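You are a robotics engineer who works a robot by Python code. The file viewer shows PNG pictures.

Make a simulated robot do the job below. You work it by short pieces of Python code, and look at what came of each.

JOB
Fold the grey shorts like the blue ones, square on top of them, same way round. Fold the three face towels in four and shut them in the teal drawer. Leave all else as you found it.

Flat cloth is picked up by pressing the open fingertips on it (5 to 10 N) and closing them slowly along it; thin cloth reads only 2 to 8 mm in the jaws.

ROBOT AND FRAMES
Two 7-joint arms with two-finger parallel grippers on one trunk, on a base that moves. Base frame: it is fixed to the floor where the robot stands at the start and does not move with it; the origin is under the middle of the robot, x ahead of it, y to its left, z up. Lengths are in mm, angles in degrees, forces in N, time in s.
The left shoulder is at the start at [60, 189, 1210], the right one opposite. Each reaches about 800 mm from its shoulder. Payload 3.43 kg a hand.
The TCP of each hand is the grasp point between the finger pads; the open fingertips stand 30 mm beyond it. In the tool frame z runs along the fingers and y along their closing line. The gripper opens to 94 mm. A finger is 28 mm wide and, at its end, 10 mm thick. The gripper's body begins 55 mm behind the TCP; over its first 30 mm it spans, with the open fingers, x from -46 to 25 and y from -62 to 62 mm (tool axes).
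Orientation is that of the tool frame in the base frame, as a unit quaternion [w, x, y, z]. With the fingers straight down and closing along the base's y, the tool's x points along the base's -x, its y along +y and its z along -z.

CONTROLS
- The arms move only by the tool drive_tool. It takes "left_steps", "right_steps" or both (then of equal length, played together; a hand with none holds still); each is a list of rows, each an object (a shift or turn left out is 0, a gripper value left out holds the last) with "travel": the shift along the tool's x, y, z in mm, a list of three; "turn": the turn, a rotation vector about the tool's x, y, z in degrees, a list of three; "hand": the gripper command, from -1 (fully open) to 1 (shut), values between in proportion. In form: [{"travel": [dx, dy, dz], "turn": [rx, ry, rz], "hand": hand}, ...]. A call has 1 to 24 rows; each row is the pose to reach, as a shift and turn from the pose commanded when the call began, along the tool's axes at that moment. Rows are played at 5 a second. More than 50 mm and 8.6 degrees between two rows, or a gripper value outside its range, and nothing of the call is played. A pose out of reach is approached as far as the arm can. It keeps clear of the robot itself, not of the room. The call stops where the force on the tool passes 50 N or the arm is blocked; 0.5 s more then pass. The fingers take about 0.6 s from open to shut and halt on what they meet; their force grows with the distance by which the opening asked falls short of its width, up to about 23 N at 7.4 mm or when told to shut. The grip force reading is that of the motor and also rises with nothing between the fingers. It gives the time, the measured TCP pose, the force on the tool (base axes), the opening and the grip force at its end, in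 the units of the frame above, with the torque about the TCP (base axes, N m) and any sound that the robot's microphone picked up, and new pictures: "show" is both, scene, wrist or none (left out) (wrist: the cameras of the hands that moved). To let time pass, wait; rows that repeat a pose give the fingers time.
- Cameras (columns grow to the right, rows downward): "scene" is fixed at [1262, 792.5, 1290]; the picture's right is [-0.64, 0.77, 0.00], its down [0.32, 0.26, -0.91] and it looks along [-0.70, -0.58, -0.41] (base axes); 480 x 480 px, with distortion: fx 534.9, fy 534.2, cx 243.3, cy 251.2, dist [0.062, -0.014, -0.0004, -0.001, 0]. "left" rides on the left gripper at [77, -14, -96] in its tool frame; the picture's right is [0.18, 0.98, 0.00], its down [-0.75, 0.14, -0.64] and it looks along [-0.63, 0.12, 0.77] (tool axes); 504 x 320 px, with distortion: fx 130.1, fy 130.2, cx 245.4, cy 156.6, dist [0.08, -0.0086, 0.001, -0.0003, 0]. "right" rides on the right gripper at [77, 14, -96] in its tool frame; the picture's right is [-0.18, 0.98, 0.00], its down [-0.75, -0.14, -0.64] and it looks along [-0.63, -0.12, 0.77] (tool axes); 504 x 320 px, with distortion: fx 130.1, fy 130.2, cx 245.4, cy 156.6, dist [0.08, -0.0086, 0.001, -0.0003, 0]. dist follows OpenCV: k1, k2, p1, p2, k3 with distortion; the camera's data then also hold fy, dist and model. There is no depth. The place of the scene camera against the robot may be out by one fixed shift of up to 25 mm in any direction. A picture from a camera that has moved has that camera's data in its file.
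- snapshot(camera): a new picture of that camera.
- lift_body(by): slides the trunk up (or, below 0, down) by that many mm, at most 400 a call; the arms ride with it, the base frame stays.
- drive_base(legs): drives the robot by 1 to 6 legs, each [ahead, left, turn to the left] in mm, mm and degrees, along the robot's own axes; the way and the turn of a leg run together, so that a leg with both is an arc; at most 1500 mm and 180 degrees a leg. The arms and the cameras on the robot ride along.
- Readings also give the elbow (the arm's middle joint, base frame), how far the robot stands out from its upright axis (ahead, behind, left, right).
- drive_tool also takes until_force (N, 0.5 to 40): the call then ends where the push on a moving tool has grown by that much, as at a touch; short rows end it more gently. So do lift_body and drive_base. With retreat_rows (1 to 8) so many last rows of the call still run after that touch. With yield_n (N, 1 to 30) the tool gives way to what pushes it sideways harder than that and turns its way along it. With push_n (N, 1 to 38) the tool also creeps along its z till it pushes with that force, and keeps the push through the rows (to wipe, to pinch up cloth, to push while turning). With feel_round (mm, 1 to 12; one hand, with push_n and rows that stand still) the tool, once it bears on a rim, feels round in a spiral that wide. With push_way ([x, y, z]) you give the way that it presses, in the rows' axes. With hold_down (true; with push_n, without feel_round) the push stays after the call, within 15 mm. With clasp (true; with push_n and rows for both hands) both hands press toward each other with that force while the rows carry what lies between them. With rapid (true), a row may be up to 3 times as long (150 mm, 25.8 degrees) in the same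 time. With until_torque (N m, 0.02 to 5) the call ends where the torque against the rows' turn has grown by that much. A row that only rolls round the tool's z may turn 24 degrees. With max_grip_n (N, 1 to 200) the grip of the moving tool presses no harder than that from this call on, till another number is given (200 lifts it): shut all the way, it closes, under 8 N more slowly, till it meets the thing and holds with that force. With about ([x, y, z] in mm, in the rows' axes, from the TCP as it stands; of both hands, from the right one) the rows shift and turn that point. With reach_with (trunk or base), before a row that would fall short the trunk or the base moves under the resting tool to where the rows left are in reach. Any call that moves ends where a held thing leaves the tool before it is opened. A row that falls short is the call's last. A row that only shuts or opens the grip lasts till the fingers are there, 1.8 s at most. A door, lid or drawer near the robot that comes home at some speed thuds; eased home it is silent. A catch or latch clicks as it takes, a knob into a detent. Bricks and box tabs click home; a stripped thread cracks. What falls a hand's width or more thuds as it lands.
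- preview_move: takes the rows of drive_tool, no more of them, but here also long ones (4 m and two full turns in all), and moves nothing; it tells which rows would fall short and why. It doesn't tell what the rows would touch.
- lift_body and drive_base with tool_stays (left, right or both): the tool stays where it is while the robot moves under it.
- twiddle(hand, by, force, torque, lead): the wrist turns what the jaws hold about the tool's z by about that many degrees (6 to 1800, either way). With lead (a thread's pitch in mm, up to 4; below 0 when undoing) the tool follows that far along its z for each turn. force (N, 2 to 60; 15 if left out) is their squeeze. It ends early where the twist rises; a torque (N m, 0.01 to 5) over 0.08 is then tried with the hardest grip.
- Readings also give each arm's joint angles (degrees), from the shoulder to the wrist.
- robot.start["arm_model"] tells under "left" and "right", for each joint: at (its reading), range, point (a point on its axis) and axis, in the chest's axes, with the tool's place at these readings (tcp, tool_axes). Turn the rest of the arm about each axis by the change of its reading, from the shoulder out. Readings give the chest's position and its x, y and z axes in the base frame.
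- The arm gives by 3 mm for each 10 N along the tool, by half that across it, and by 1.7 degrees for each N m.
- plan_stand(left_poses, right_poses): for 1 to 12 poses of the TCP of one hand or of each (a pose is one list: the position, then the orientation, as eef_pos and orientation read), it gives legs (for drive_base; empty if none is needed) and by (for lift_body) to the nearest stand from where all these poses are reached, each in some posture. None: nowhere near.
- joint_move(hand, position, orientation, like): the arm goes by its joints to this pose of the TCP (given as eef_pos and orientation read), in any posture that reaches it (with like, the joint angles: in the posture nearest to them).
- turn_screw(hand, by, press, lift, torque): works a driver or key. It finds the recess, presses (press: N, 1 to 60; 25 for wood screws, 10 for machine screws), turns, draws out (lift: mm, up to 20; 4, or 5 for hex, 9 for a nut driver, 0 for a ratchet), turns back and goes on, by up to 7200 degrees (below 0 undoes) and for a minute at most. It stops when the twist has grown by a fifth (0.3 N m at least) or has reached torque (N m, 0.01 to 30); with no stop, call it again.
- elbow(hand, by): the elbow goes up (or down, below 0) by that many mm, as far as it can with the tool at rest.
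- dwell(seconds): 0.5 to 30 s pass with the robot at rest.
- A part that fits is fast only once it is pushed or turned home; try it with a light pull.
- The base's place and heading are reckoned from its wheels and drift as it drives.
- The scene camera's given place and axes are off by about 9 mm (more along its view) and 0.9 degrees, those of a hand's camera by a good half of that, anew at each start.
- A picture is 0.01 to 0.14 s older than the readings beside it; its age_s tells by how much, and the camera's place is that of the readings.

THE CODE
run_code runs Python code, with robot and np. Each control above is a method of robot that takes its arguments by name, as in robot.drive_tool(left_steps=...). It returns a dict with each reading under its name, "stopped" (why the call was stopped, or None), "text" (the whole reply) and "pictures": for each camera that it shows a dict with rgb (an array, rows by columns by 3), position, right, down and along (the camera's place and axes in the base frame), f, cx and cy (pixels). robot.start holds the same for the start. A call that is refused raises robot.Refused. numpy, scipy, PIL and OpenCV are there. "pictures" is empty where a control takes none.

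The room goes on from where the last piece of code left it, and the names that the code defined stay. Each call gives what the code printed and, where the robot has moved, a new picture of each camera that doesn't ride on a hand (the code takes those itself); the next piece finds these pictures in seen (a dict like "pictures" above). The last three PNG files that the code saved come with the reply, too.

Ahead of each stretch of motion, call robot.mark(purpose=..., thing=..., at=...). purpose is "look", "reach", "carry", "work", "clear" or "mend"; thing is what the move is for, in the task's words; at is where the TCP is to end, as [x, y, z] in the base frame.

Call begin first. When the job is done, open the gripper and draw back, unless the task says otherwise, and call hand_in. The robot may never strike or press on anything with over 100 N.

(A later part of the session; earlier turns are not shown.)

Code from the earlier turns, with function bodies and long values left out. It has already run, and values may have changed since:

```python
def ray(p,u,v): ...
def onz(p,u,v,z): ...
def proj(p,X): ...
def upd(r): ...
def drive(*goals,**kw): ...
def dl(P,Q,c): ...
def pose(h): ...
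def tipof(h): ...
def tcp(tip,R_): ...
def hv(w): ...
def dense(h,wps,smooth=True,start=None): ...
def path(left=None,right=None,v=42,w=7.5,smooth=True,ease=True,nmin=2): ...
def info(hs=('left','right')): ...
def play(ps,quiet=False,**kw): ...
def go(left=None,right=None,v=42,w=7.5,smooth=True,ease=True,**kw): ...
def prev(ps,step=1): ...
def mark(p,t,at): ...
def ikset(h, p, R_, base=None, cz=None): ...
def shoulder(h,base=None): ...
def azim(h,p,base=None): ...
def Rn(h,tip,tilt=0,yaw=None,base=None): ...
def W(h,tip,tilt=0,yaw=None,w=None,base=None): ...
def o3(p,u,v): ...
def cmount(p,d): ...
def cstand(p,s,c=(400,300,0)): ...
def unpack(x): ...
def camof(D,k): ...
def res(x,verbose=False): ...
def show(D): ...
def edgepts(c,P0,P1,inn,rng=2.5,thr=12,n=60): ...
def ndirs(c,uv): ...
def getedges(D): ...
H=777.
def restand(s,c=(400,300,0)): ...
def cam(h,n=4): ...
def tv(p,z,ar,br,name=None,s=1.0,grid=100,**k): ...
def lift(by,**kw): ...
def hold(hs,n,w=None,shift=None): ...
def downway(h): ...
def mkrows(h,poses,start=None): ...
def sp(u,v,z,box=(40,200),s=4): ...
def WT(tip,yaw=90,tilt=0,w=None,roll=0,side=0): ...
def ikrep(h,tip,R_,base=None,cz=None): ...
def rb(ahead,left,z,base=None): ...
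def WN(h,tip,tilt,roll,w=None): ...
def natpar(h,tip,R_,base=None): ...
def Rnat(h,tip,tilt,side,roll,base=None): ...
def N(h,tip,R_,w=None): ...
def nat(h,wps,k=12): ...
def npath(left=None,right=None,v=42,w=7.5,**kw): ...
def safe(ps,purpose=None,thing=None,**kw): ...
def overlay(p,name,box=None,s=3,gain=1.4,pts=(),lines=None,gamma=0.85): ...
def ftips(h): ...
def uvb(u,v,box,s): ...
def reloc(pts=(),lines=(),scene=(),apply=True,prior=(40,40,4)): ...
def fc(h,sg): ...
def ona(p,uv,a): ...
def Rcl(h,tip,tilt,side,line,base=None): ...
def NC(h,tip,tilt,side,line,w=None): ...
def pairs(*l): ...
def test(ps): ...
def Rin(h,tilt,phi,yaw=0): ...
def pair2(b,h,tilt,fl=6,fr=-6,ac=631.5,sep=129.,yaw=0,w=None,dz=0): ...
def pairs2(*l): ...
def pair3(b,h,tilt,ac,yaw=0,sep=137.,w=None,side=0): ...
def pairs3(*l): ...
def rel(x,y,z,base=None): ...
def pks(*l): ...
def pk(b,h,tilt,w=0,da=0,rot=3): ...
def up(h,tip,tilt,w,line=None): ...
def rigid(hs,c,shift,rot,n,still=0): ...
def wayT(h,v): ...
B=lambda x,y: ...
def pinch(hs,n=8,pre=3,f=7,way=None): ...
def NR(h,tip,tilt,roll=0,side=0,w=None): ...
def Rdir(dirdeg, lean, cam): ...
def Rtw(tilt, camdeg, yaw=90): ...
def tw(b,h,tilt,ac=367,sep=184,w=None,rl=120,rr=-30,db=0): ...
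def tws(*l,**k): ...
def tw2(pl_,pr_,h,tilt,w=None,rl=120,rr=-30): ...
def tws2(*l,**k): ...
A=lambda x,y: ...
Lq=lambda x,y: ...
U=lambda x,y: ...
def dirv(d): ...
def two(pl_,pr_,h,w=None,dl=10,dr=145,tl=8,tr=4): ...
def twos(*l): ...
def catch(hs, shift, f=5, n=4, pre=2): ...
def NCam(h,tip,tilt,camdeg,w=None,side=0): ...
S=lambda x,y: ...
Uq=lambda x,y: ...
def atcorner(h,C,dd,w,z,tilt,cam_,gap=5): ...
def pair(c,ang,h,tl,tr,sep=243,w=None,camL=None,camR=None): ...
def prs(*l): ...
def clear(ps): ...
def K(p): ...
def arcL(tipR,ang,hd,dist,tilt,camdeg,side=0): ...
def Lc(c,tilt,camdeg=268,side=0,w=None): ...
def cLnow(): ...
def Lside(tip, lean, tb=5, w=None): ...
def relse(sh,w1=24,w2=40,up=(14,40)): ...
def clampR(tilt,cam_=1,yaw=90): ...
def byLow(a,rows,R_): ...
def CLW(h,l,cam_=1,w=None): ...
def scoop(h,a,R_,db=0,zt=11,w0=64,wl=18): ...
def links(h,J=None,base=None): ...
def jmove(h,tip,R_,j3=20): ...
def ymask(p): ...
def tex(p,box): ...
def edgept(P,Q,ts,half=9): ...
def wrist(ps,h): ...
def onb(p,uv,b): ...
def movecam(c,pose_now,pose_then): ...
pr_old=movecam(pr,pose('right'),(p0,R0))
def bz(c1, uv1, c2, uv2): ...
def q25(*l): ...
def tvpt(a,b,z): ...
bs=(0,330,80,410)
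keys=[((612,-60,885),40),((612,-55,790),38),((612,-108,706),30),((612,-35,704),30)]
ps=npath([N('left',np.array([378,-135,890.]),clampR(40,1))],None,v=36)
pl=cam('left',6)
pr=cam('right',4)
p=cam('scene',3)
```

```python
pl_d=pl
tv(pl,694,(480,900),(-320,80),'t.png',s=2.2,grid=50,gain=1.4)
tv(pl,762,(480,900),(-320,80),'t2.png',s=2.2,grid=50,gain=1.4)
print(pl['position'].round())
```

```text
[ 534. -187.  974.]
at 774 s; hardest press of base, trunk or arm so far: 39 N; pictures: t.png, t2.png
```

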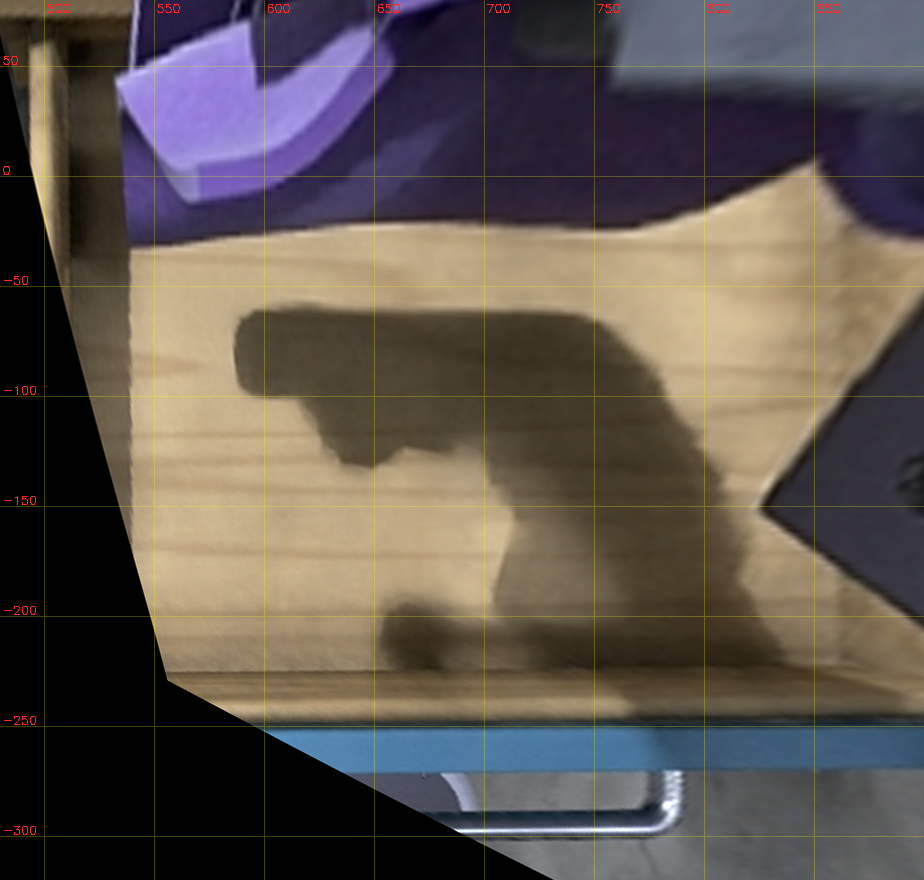

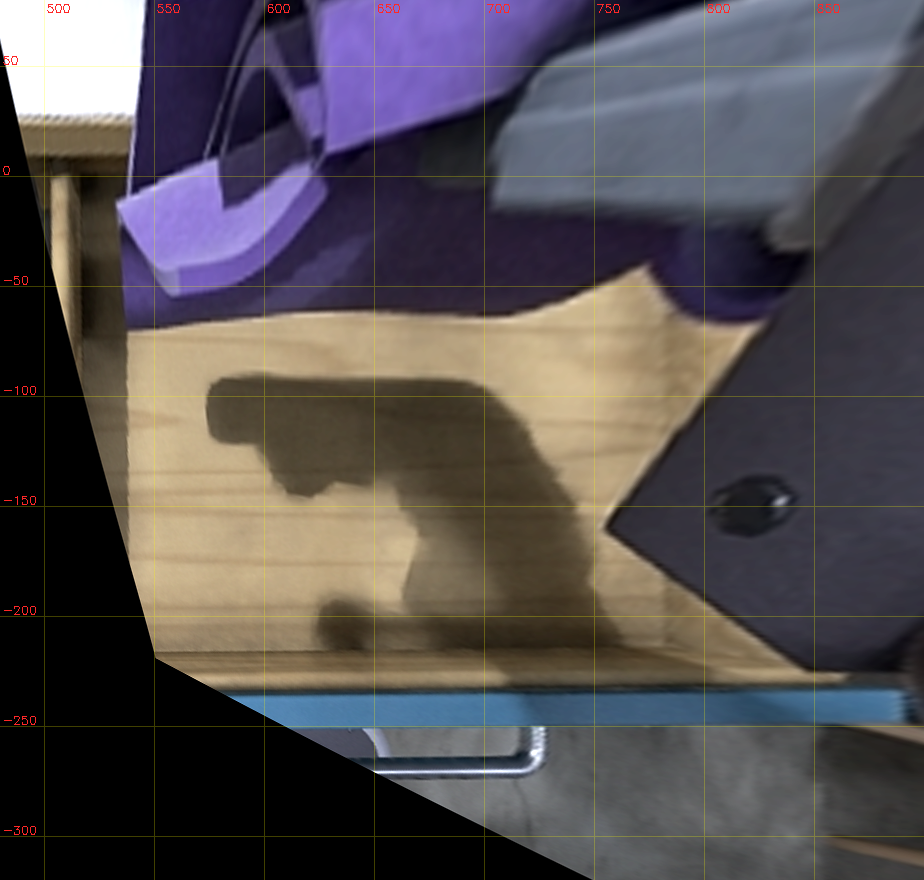

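```python
def DW(h,l,cam_,w=None): return [N(h,np.array([a,b,z],float),clampR(tl,cam_),w) for a,b,z,tl in l]
ps=npath(DW('left',[(611,-72,835,40),(611,-70,788,38),(611,-88,745,33),(611,-107,713,28)],1),None,v=28)
print(len(ps['left']),test(ps))
r=safe(ps,'carry','purple face towel')
pl=cam('left',6); pr=cam('right',4)
overlay(pl,'l.png',s=2.5,gain=1.5,pts=[(514,38,723),(560,38,723),(514,72,694),(560,72,694)])
overlay(pr,'r.png',box=(210,100,350,200),s=6,gain=1.4,lines=[])
```

```text
8 every row is in reach
rows 8 t 776.0 stopped None ["left joints allow a turn about the tool's z of: [80.0, -260.0]", 'hardest press of base, trunk or arm so far: 39 N', 'stops so far: 1'] chest z 1196.1
left tip [ 611.1 -106.8  713.5] z [-0.    0.47 -0.88] F [ 0.  -0.2  1. ] w 16.4 g 21.6 J [-5, 61, 47, 72, 5, -28, -90]
at 776 s; hardest press of base, trunk or arm so far: 39 N; pictures: scene, l.png, r.png
```

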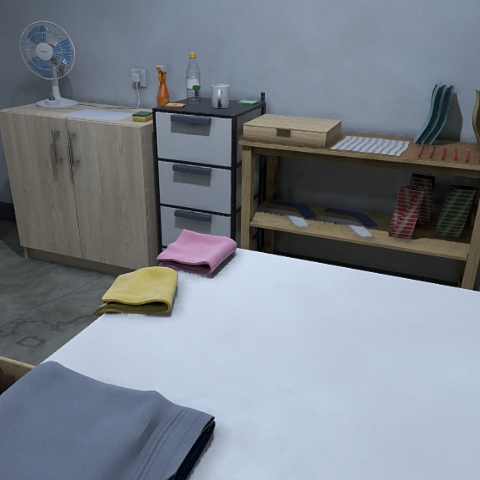

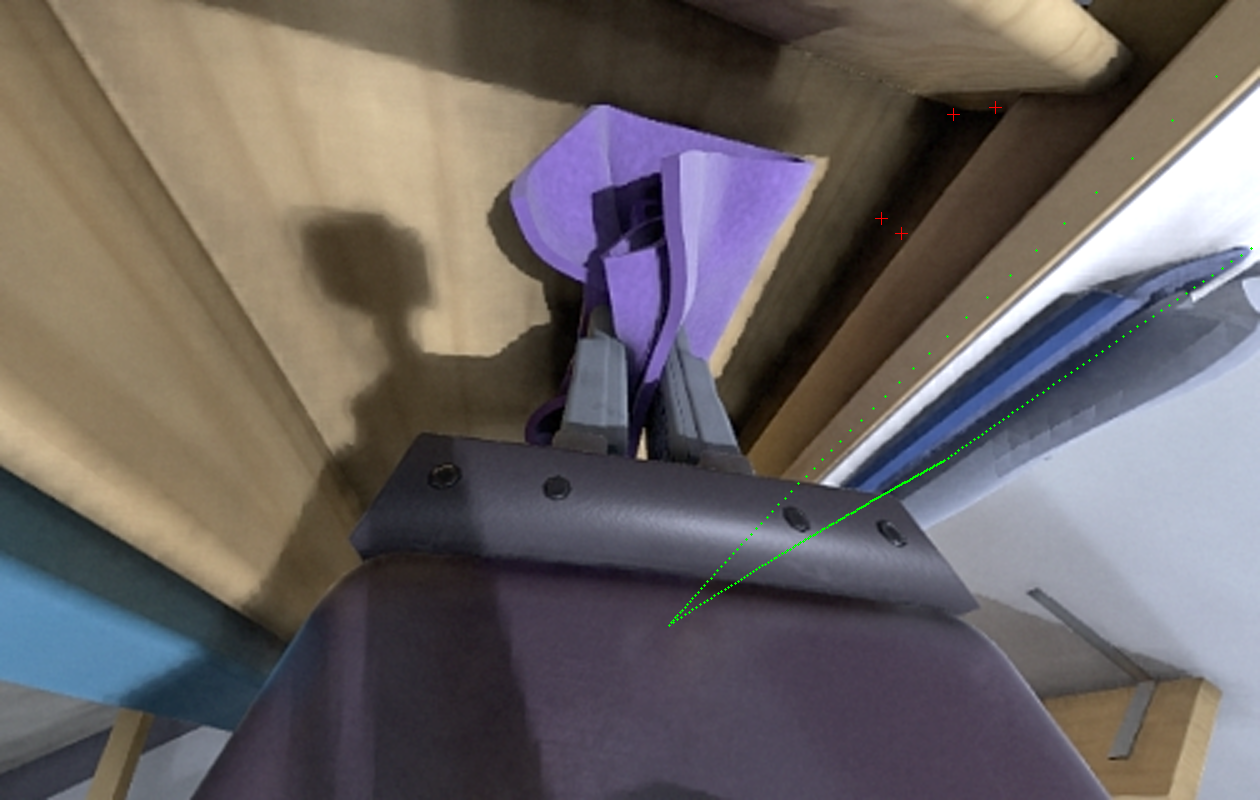

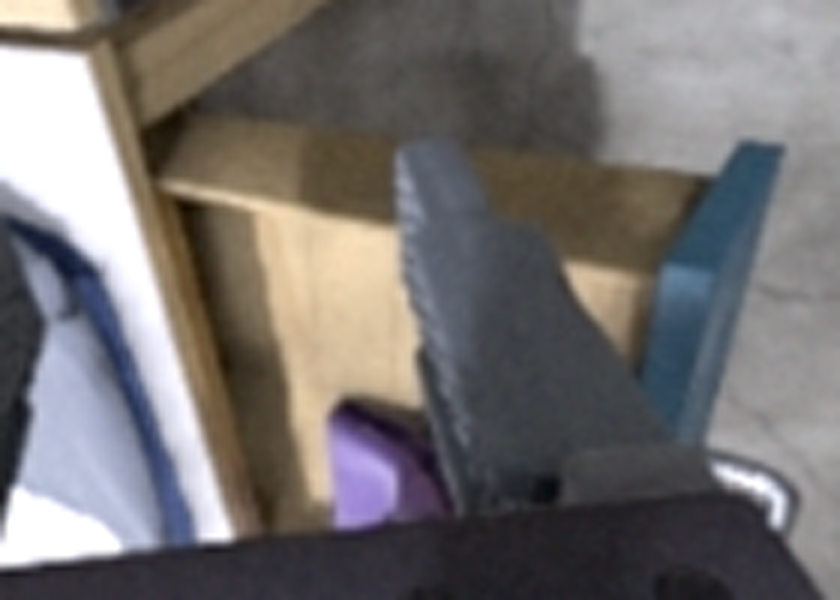

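```python
pl_e=pl
overlay(pl,'l.png',box=(260,0,504,200),s=4.5,gain=2.2,lines=[],gamma=0.6)
def tvp(c,a,b,z): return tuple(proj(c,np.array([a,b,z],float)))
print('front junction',bz(pl_d,[tvp(pl_d,600,-225,694),tvp(pl_d,700,-224,694)],pl,q25((100,92),(290,395))))
print('table top edge',bz(pl_d,[tvp(pl_d,510,27,762)],pl,q25((1150,135),(900,405))))
print('table underside',bz(pl_d,[tvp(pl_d,510,9,762)],pl,q25((1130,100),(880,378))))
print('teal top inner',bz(pl_d,[tvp(pl_d,650,-234,762)],pl,q25((0,530),(190,640))))
o,d=ray(pl,*q25((900,250))[0]); print(pl['position'].round(),[(b,round(o[2]+d[2]*(b-o[1])/d[1])) for b in (20,30,40,50,60,70)])
```

```text
front junction [-224.5  694.5]
table top edge [ 10.6 777.9]
table underside [  3.5 767.8]
teal top inner [-234.3  760.6]
[ 536. -184.  816.] [(20, 735), (30, 731), (40, 727), (50, 723), (60, 719), (70, 715)]
at 776 s; hardest press of base, trunk or arm so far: 39 N; pictures: l.png
```

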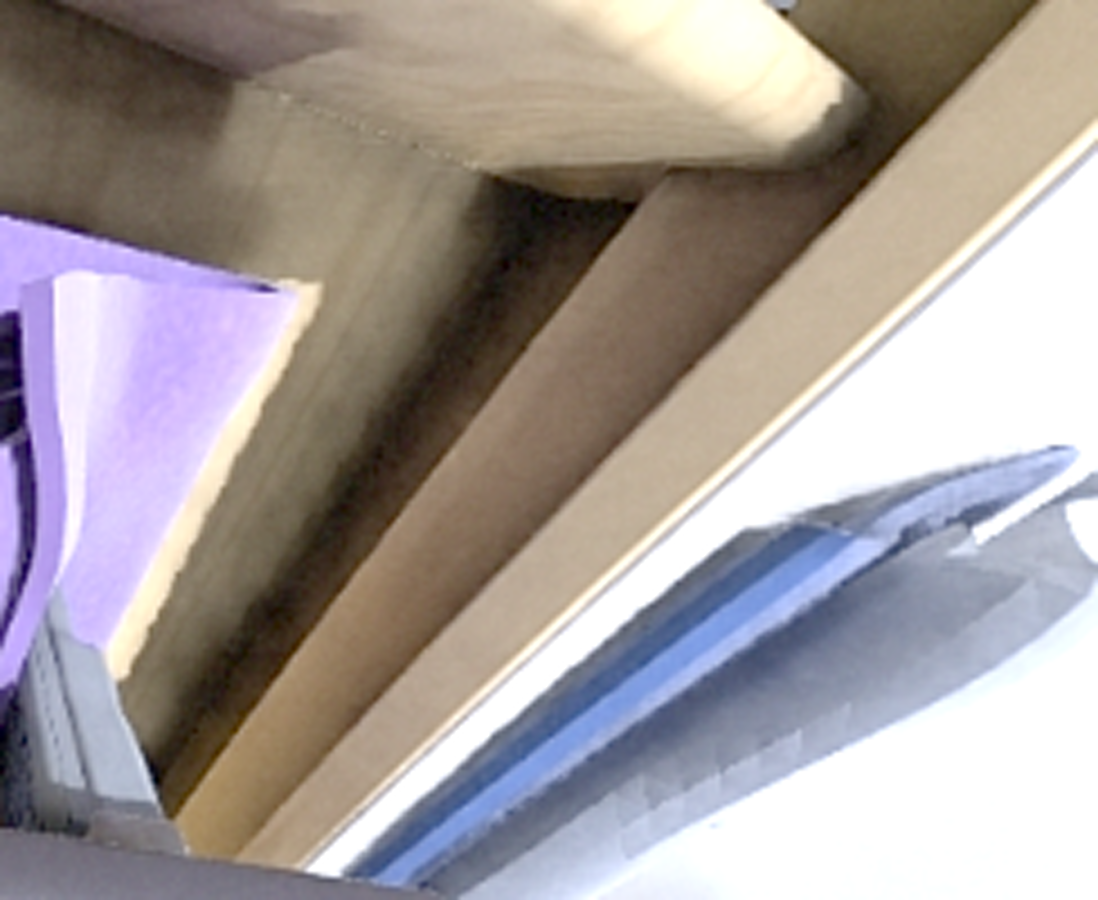

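```python
bl=(260,0,504,200)
for uv in [(505,190),(400,400),(250,640)]: print('back junction',onz(pl,*uvb(*uv,bl,4.5),694).round())
for uv in [(300,290),(200,470),(110,640)]: print('fold',onz(pl,*uvb(*uv,bl,4.5),718).round())
print(ona(pl,uvb(300,290,bl,4.5),540))
print('left wall base',onz(pl,*uvb(250,78,bl,4.5),694).round(),onz(pl,*uvb(490,175,bl,4.5),694).round())
```

```text
back junction [514.  48. 694.]
back junction [562.  65. 694.]
back junction [661.  73. 694.]
fold [539. -46. 718.]
fold [574. -49. 718.]
fold [624. -53. 718.]
[540.  -3. 687.]
left wall base [513. -56. 694.] [512.  38. 694.]
at 776 s; hardest press of base, trunk or arm so far: 39 N; pictures: none, as the robot has not moved
```

```python
ps=npath(DW('left',[(611,-65,712,32),(611,-23,712,36)],1),None,v=20)
r=safe(ps,'carry','purple face towel')
pl=cam('left',6); pr=cam('right',4)
overlay(pl,'l.png',box=(160,0,460,200),s=4,gain=2.0,lines=[],gamma=0.7)
overlay(pr,'r.png',box=(210,100,350,200),s=6,gain=1.4,lines=[])
```

```text
rows 5 t 777.4 stopped None ["left joints allow a turn about the tool's z of: [80.0, -260.0]", 'hardest press of base, trunk or arm so far: 39 N', 'stops so far: 1'] chest z 1196.1
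left tip [611.2 -22.9 711.5] z [ 0.    0.58 -0.81] F [-0.4 -1.1  1.6] w 16.3 g 21.6 J [-4, 71, 39, 60, 5, -25, -91]
at 778 s; hardest press of base, trunk or arm so far: 39 N; pictures: scene, l.png, r.png
```

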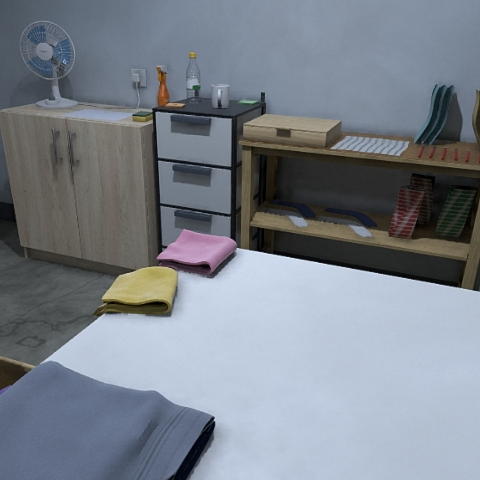

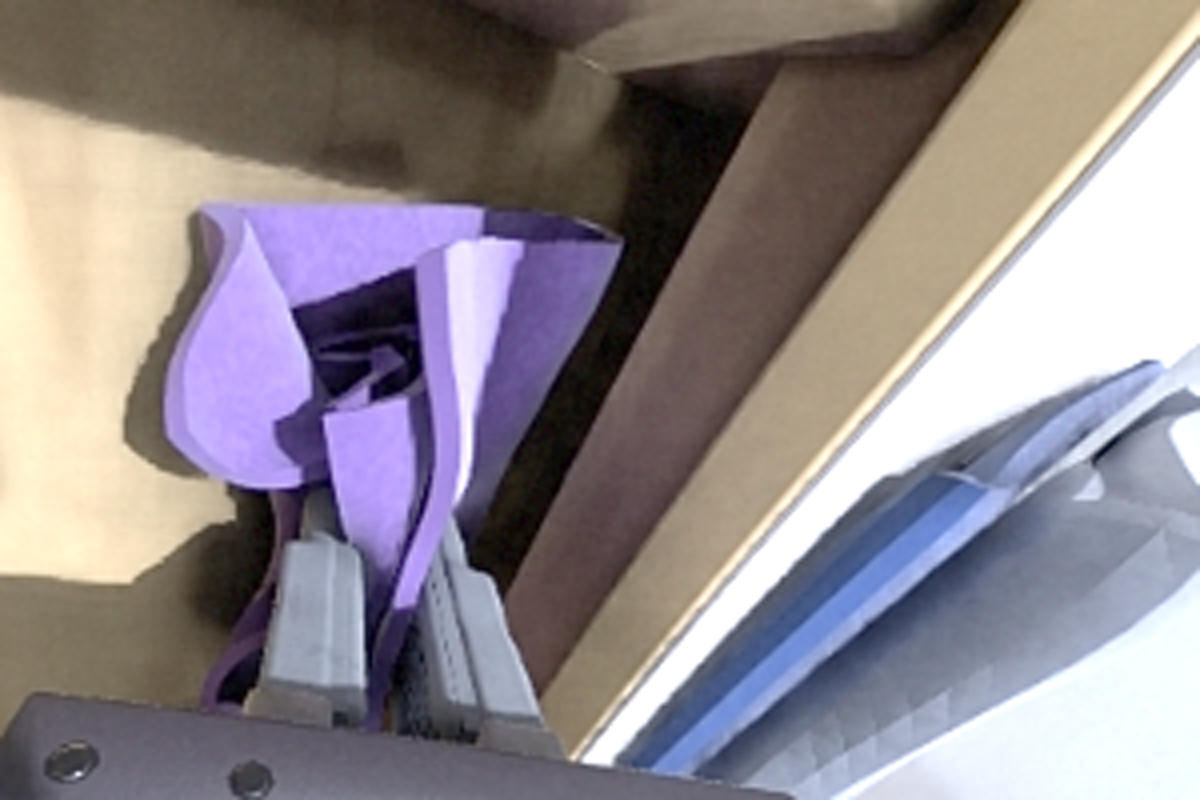

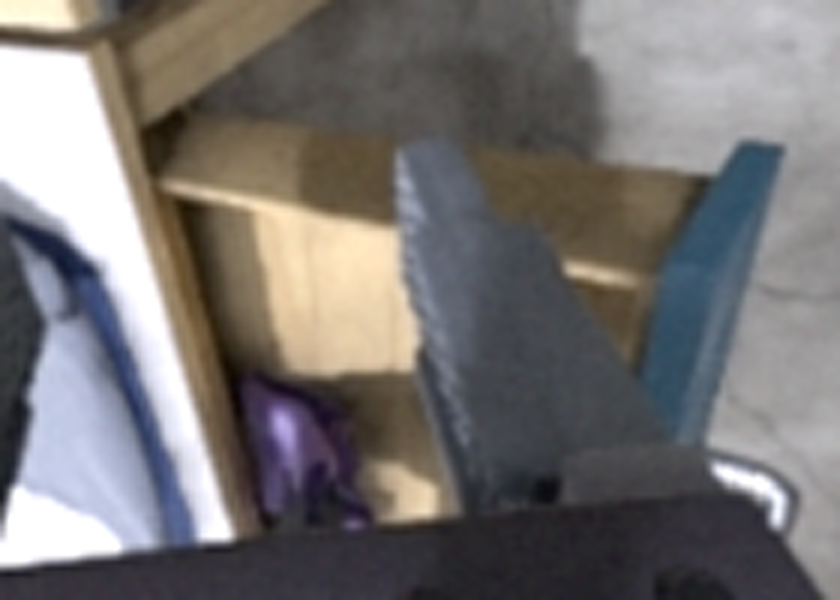

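```python
bl=(160,0,460,200)
for uv in [(620,242),(540,400),(470,530)]: print('fold',[onz(pl,*uvb(*uv,bl,4),z).round().tolist() for z in (705,715,725)])
for uv in [(200,205),(170,420),(250,487),(480,207)]: print('low layer',[onz(pl,*uvb(*uv,bl,4),z).round().tolist() for z in (698,715,730)])
print('before'); 
for uv in q25((600,105),(512,195),(580,280)): print([onz(pl_e,*uv,z).round().tolist() for z in (698,715,730)])
overlay(pl,'l.png',box=(185,35,325,190),s=7,gain=2.6,lines=[],gamma=0.6)
overlay(pr,'r.png',box=(240,150,290,195),s=18,gain=2.0,lines=[],gamma=0.6)
print(pl['position'].round())
```

```text
fold [[538.0, 47.0, 705.0], [538.0, 30.0, 715.0], [538.0, 14.0, 725.0]]
fold [[576.0, 42.0, 705.0], [572.0, 26.0, 715.0], [568.0, 10.0, 725.0]]
fold [[620.0, 33.0, 705.0], [612.0, 18.0, 715.0], [603.0, 4.0, 725.0]]
low layer [[545.0, -65.0, 698.0], [544.0, -73.0, 715.0], [542.0, -79.0, 730.0]]
low layer [[580.0, -72.0, 698.0], [572.0, -78.0, 715.0], [566.0, -84.0, 730.0]]
low layer [[596.0, -52.0, 698.0], [587.0, -62.0, 715.0], [578.0, -71.0, 730.0]]
low layer [[537.0, -0.0, 698.0], [537.0, -18.0, 715.0], [537.0, -34.0, 730.0]]
before
[[538.0, -126.0, 698.0], [538.0, -134.0, 715.0], [537.0, -142.0, 730.0]]
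[[563.0, -152.0, 698.0], [559.0, -157.0, 715.0], [556.0, -161.0, 730.0]]
[[590.0, -126.0, 698.0], [582.0, -134.0, 715.0], [575.0, -142.0, 730.0]]
[ 535. -112.  803.]
at 778 s; hardest press of base, trunk or arm so far: 39 N; pictures: l.png, r.png
```

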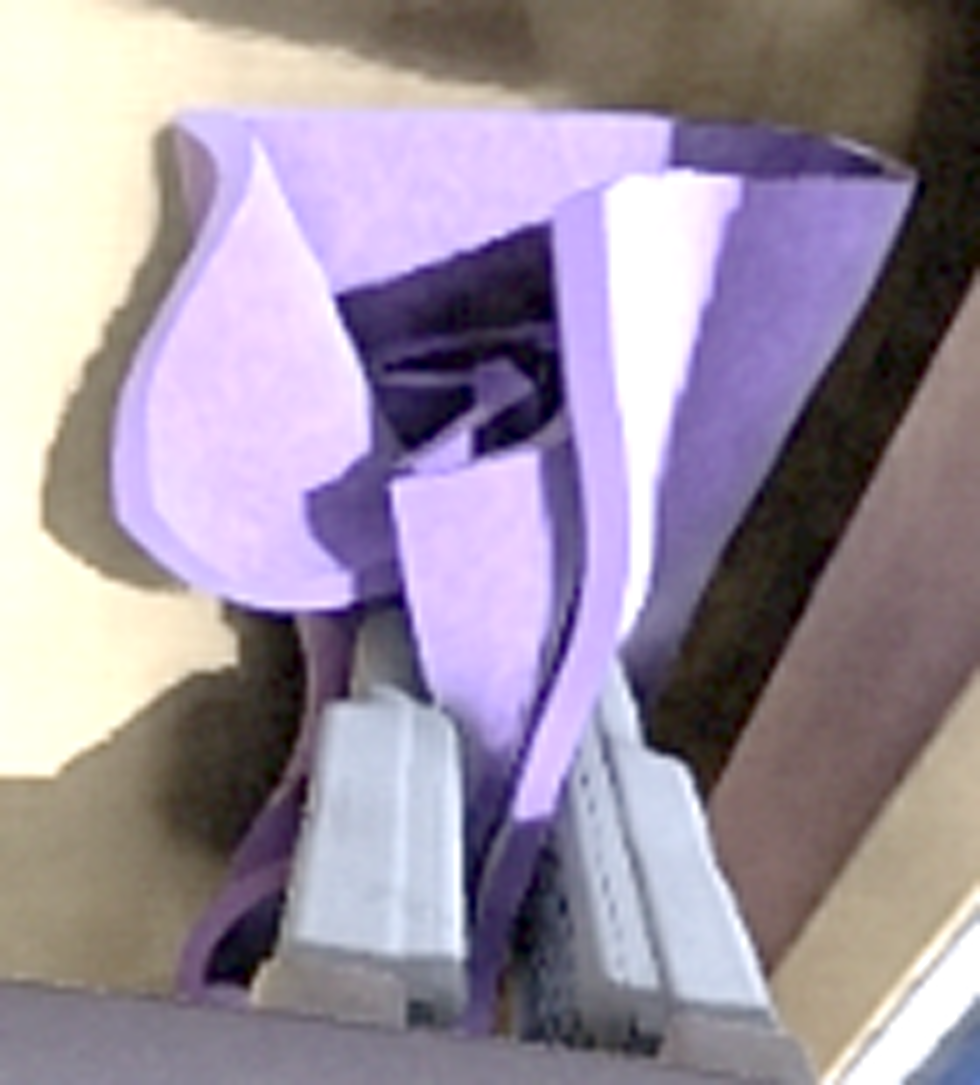

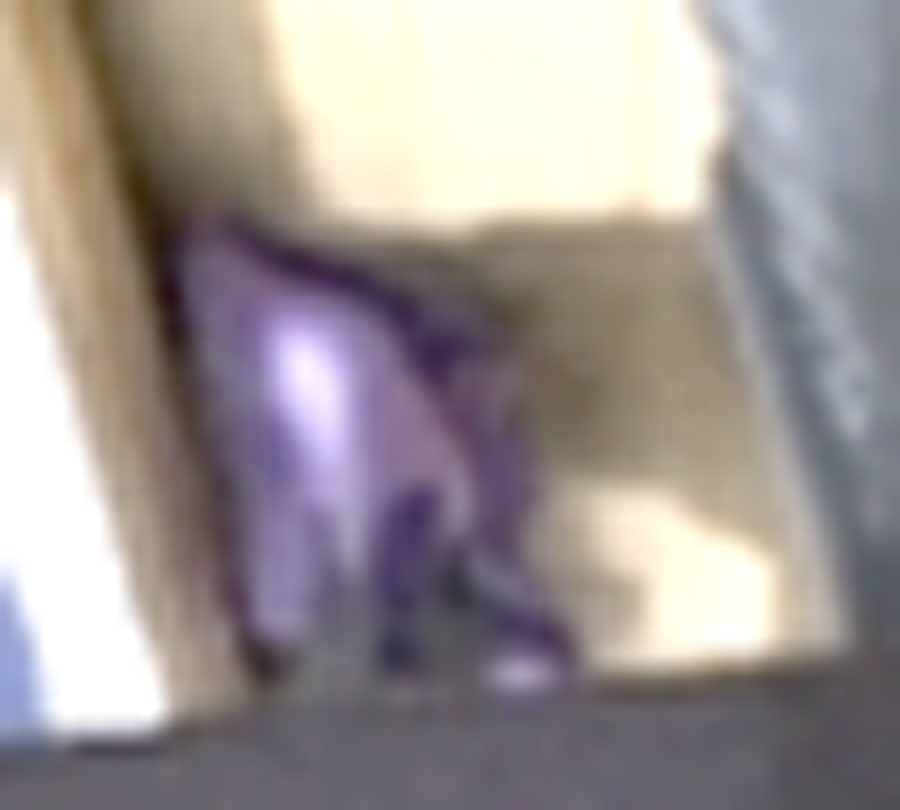

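```python
ps=npath(DW('left',[(611,-1,712,44)],1),None,v=14,w=4)
r=safe(ps,'carry','purple face towel')
pl=cam('left',6); pr=cam('right',6)
overlay(pl,'l.png',box=(160,0,460,200),s=4,gain=2.4,lines=[],gamma=0.6)
overlay(pr,'r.png',box=(240,150,290,195),s=18,gain=2.0,lines=[],gamma=0.6)
```

```text
rows 4 t 778.7 stopped None ["left joints allow a turn about the tool's z of: [80.0, -260.0]", 'hardest press of base, trunk or arm so far: 39 N', 'stops so far: 1'] chest z 1196.1
left tip [611.2  -1.1 712.1] z [-0.    0.7  -0.72] F [-0.1 -0.9  1.3] w 16.2 g 20.9 J [-4, 75, 39, 55, 6, -34, -92]
at 779 s; hardest press of base, trunk or arm so far: 39 N; pictures: scene, l.png, r.png
```

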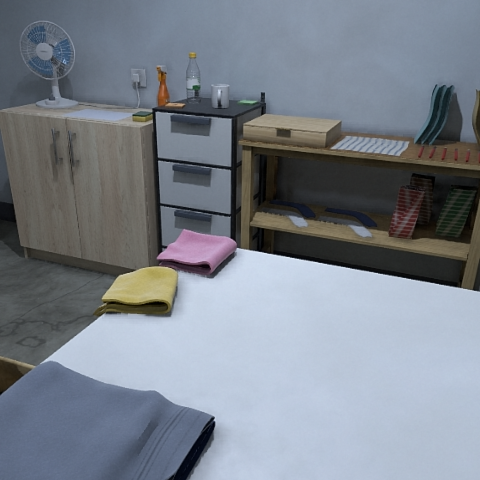

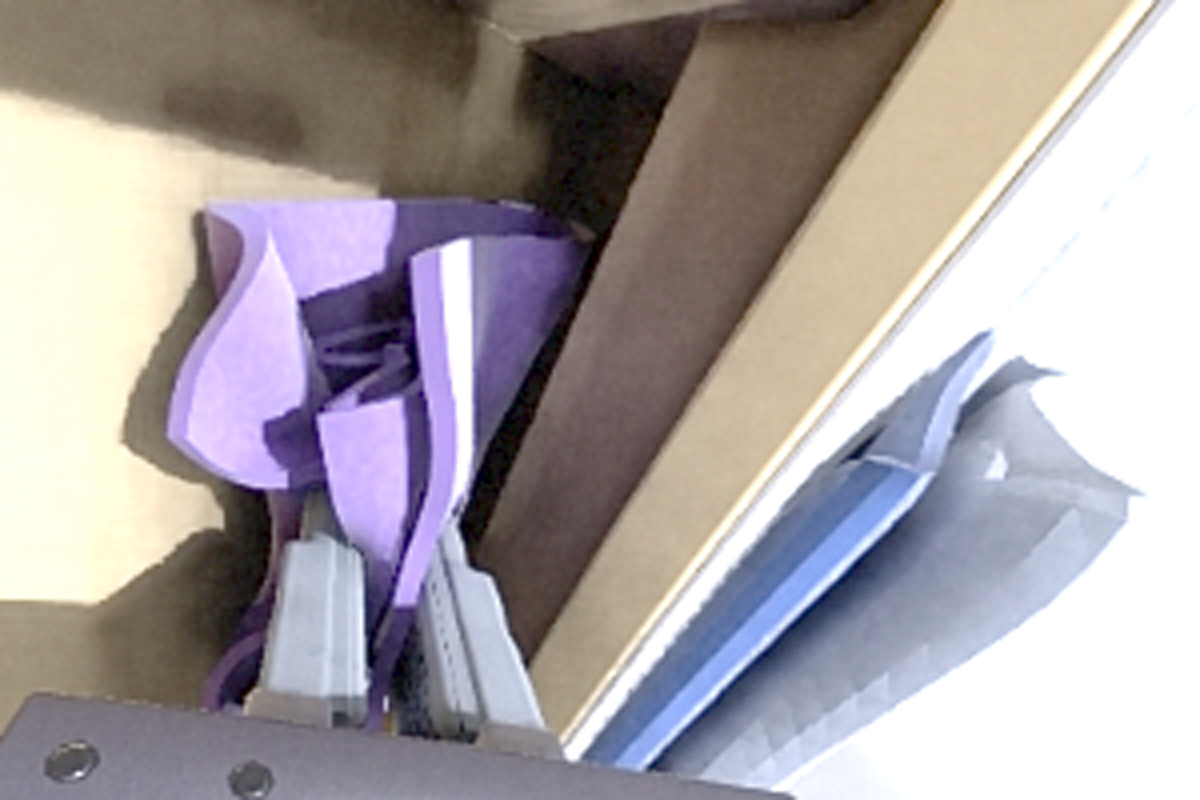

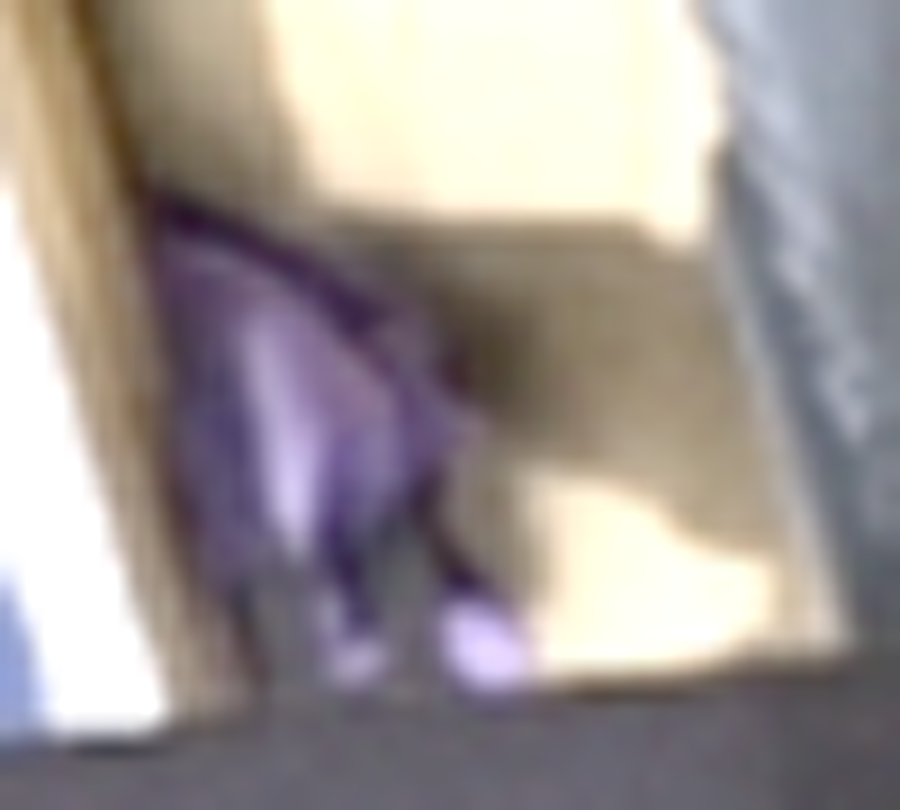

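```python
R44=clampR(44,1)
rows=[(-13,707,16.2),(-17,707,28),(-34,707,34),(-54,708,40),(-74,712,46),(-92,732,50),(-106,768,56),(-114,808,62),(-118,842,68)]
ps={'left':byLow(611,[(b,z-H,w_) for b,z,w_ in rows],R44)}
x=ps['left'][0]; ps['left'][0]=(x[0],x[1],1.0)
r=safe(ps,'clear','purple face towel')
pl=cam('left',6); pr=cam('right',6)
overlay(pl,'l.png',box=(130,0,400,200),s=4,gain=1.8,lines=[],gamma=0.7)
overlay(pr,'r.png',box=(230,130,320,195),s=10,gain=1.7,lines=[],gamma=0.7)
tv(pl,710,(480,900),(-260,100),'t.png',s=2.2,grid=50,gain=1.6)
```

```text
rows 9 t 781.1 stopped None ["left joints allow a turn about the tool's z of: [80.0, -260.0]", 'hardest press of base, trunk or arm so far: 39 N', 'stops so far: 1'] chest z 1196.1
left tip [610.4 -93.7 864.5] z [-0.    0.69 -0.72] F [-0.3 -0.3  0.9] w 68.4 g 0.1 J [-6, 32, 54, 94, 6, -45, -90]
at 781 s; hardest press of base, trunk or arm so far: 39 N; pictures: scene, l.png, r.png, t.png
```

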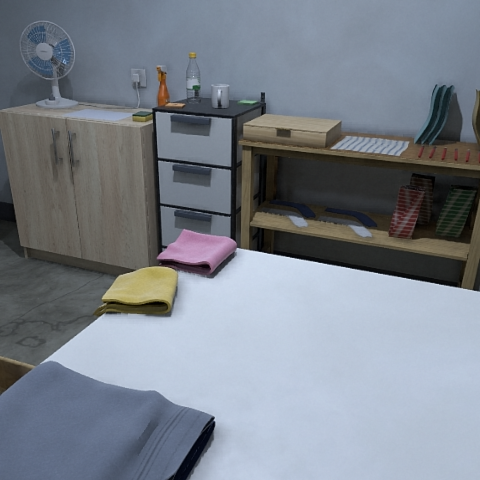

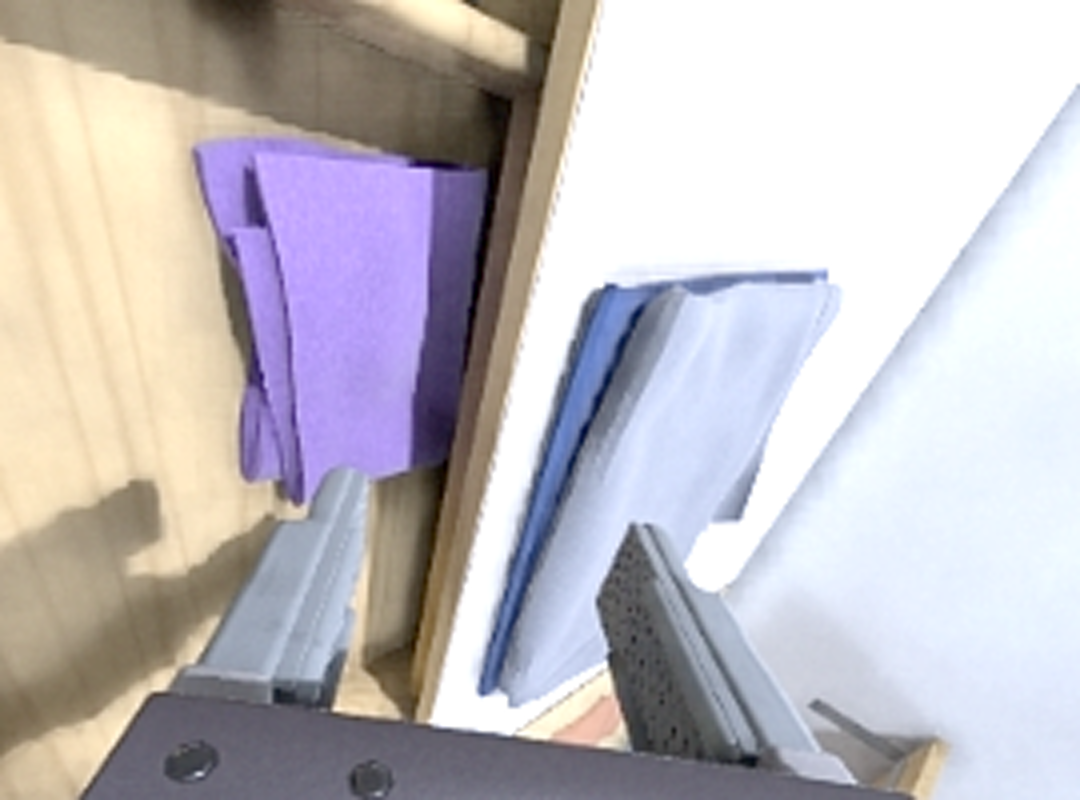

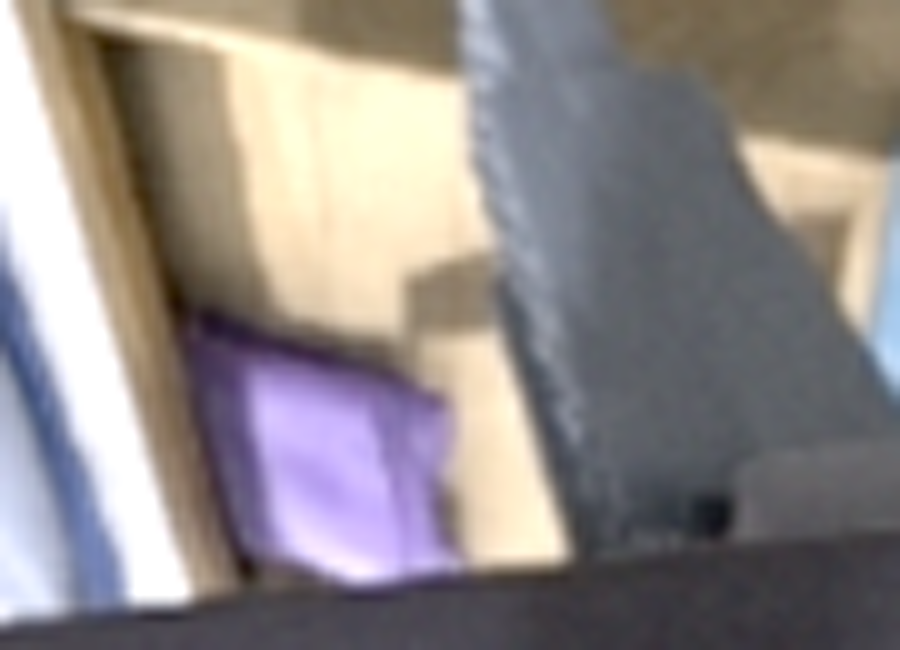

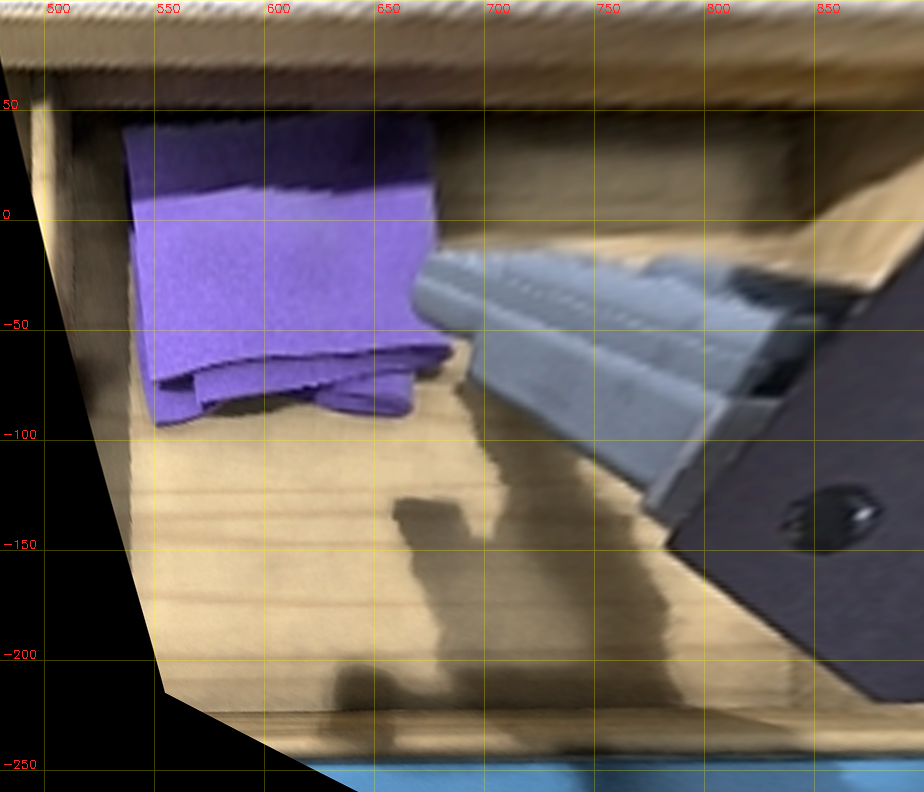

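```python
pl=cam('left',12); pl_f=pl
overlay(pl,'l.png',box=(165,25,265,140),s=9,gain=1.9,lines=[],gamma=0.7)
pr=cam('right',12); pr_f=pr
overlay(pr,'r.png',box=(240,155,290,192),s=18,gain=1.4,lines=[],gamma=0.9)
```

```text
at 781 s; hardest press of base, trunk or arm so far: 39 N; pictures: l.png, r.png
```

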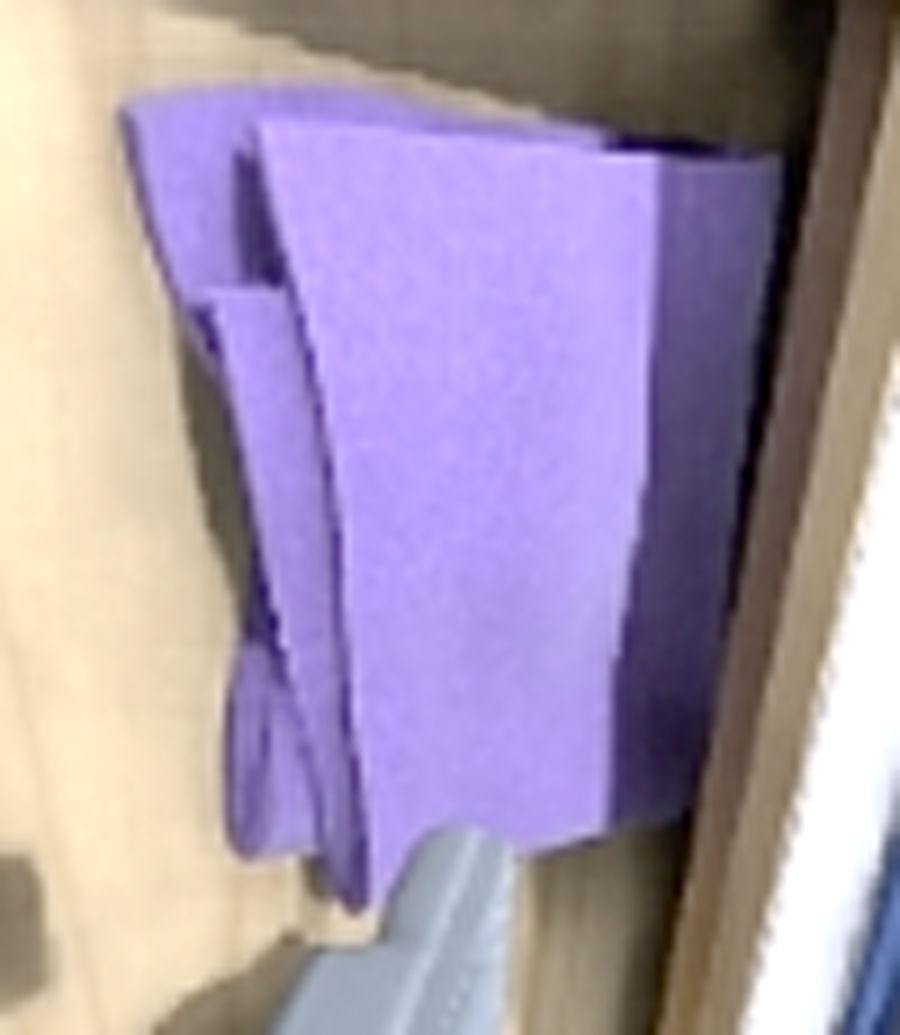

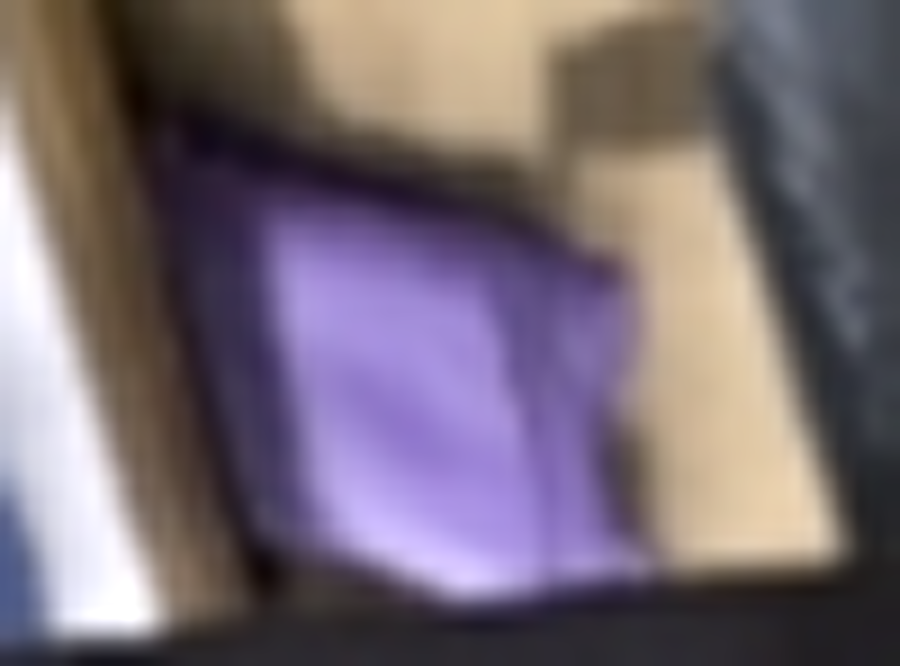

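```python
mark('reach','pink face towel',(163,-114,886))
r=drive((322,-592,90))
info()
p=cam('scene',4); pl=cam('left',6); pr=cam('right',6)
overlay(pl,'l.png',s=2.5,gain=1.3)
overlay(pr,'r.png',s=2.5,gain=1.3,pts=[(624,-294,715),(763,-294,715)])
overlay(p,'s.png',box=(20,160,260,340),s=4,gain=1.3,pts=ftips('left')+ftips('right'))
```

```text
legs [[-1.5e+00  4.5e+02 -3.0e-01]] stopped None base [ 317.4 -591.7   90.1]
left tip [155.5 -92.5 864.6] z [ 0.    0.7  -0.72] F [-0.7 -0.4  1. ] w 68.4 g 0.0 J [-6, 32, 54, 94, 6, -45, -90]
right tip [ 541.9 -194.7  922. ] z [ 0.01  0.61 -0.79] F [-2.  -0.8  0.7] w 69.8 g 0.0 J [11, 15, 51, 122, -9, -46, -91]
at 784 s; hardest press of base, trunk or arm so far: 39 N; pictures: scene, l.png, r.png, s.png
```

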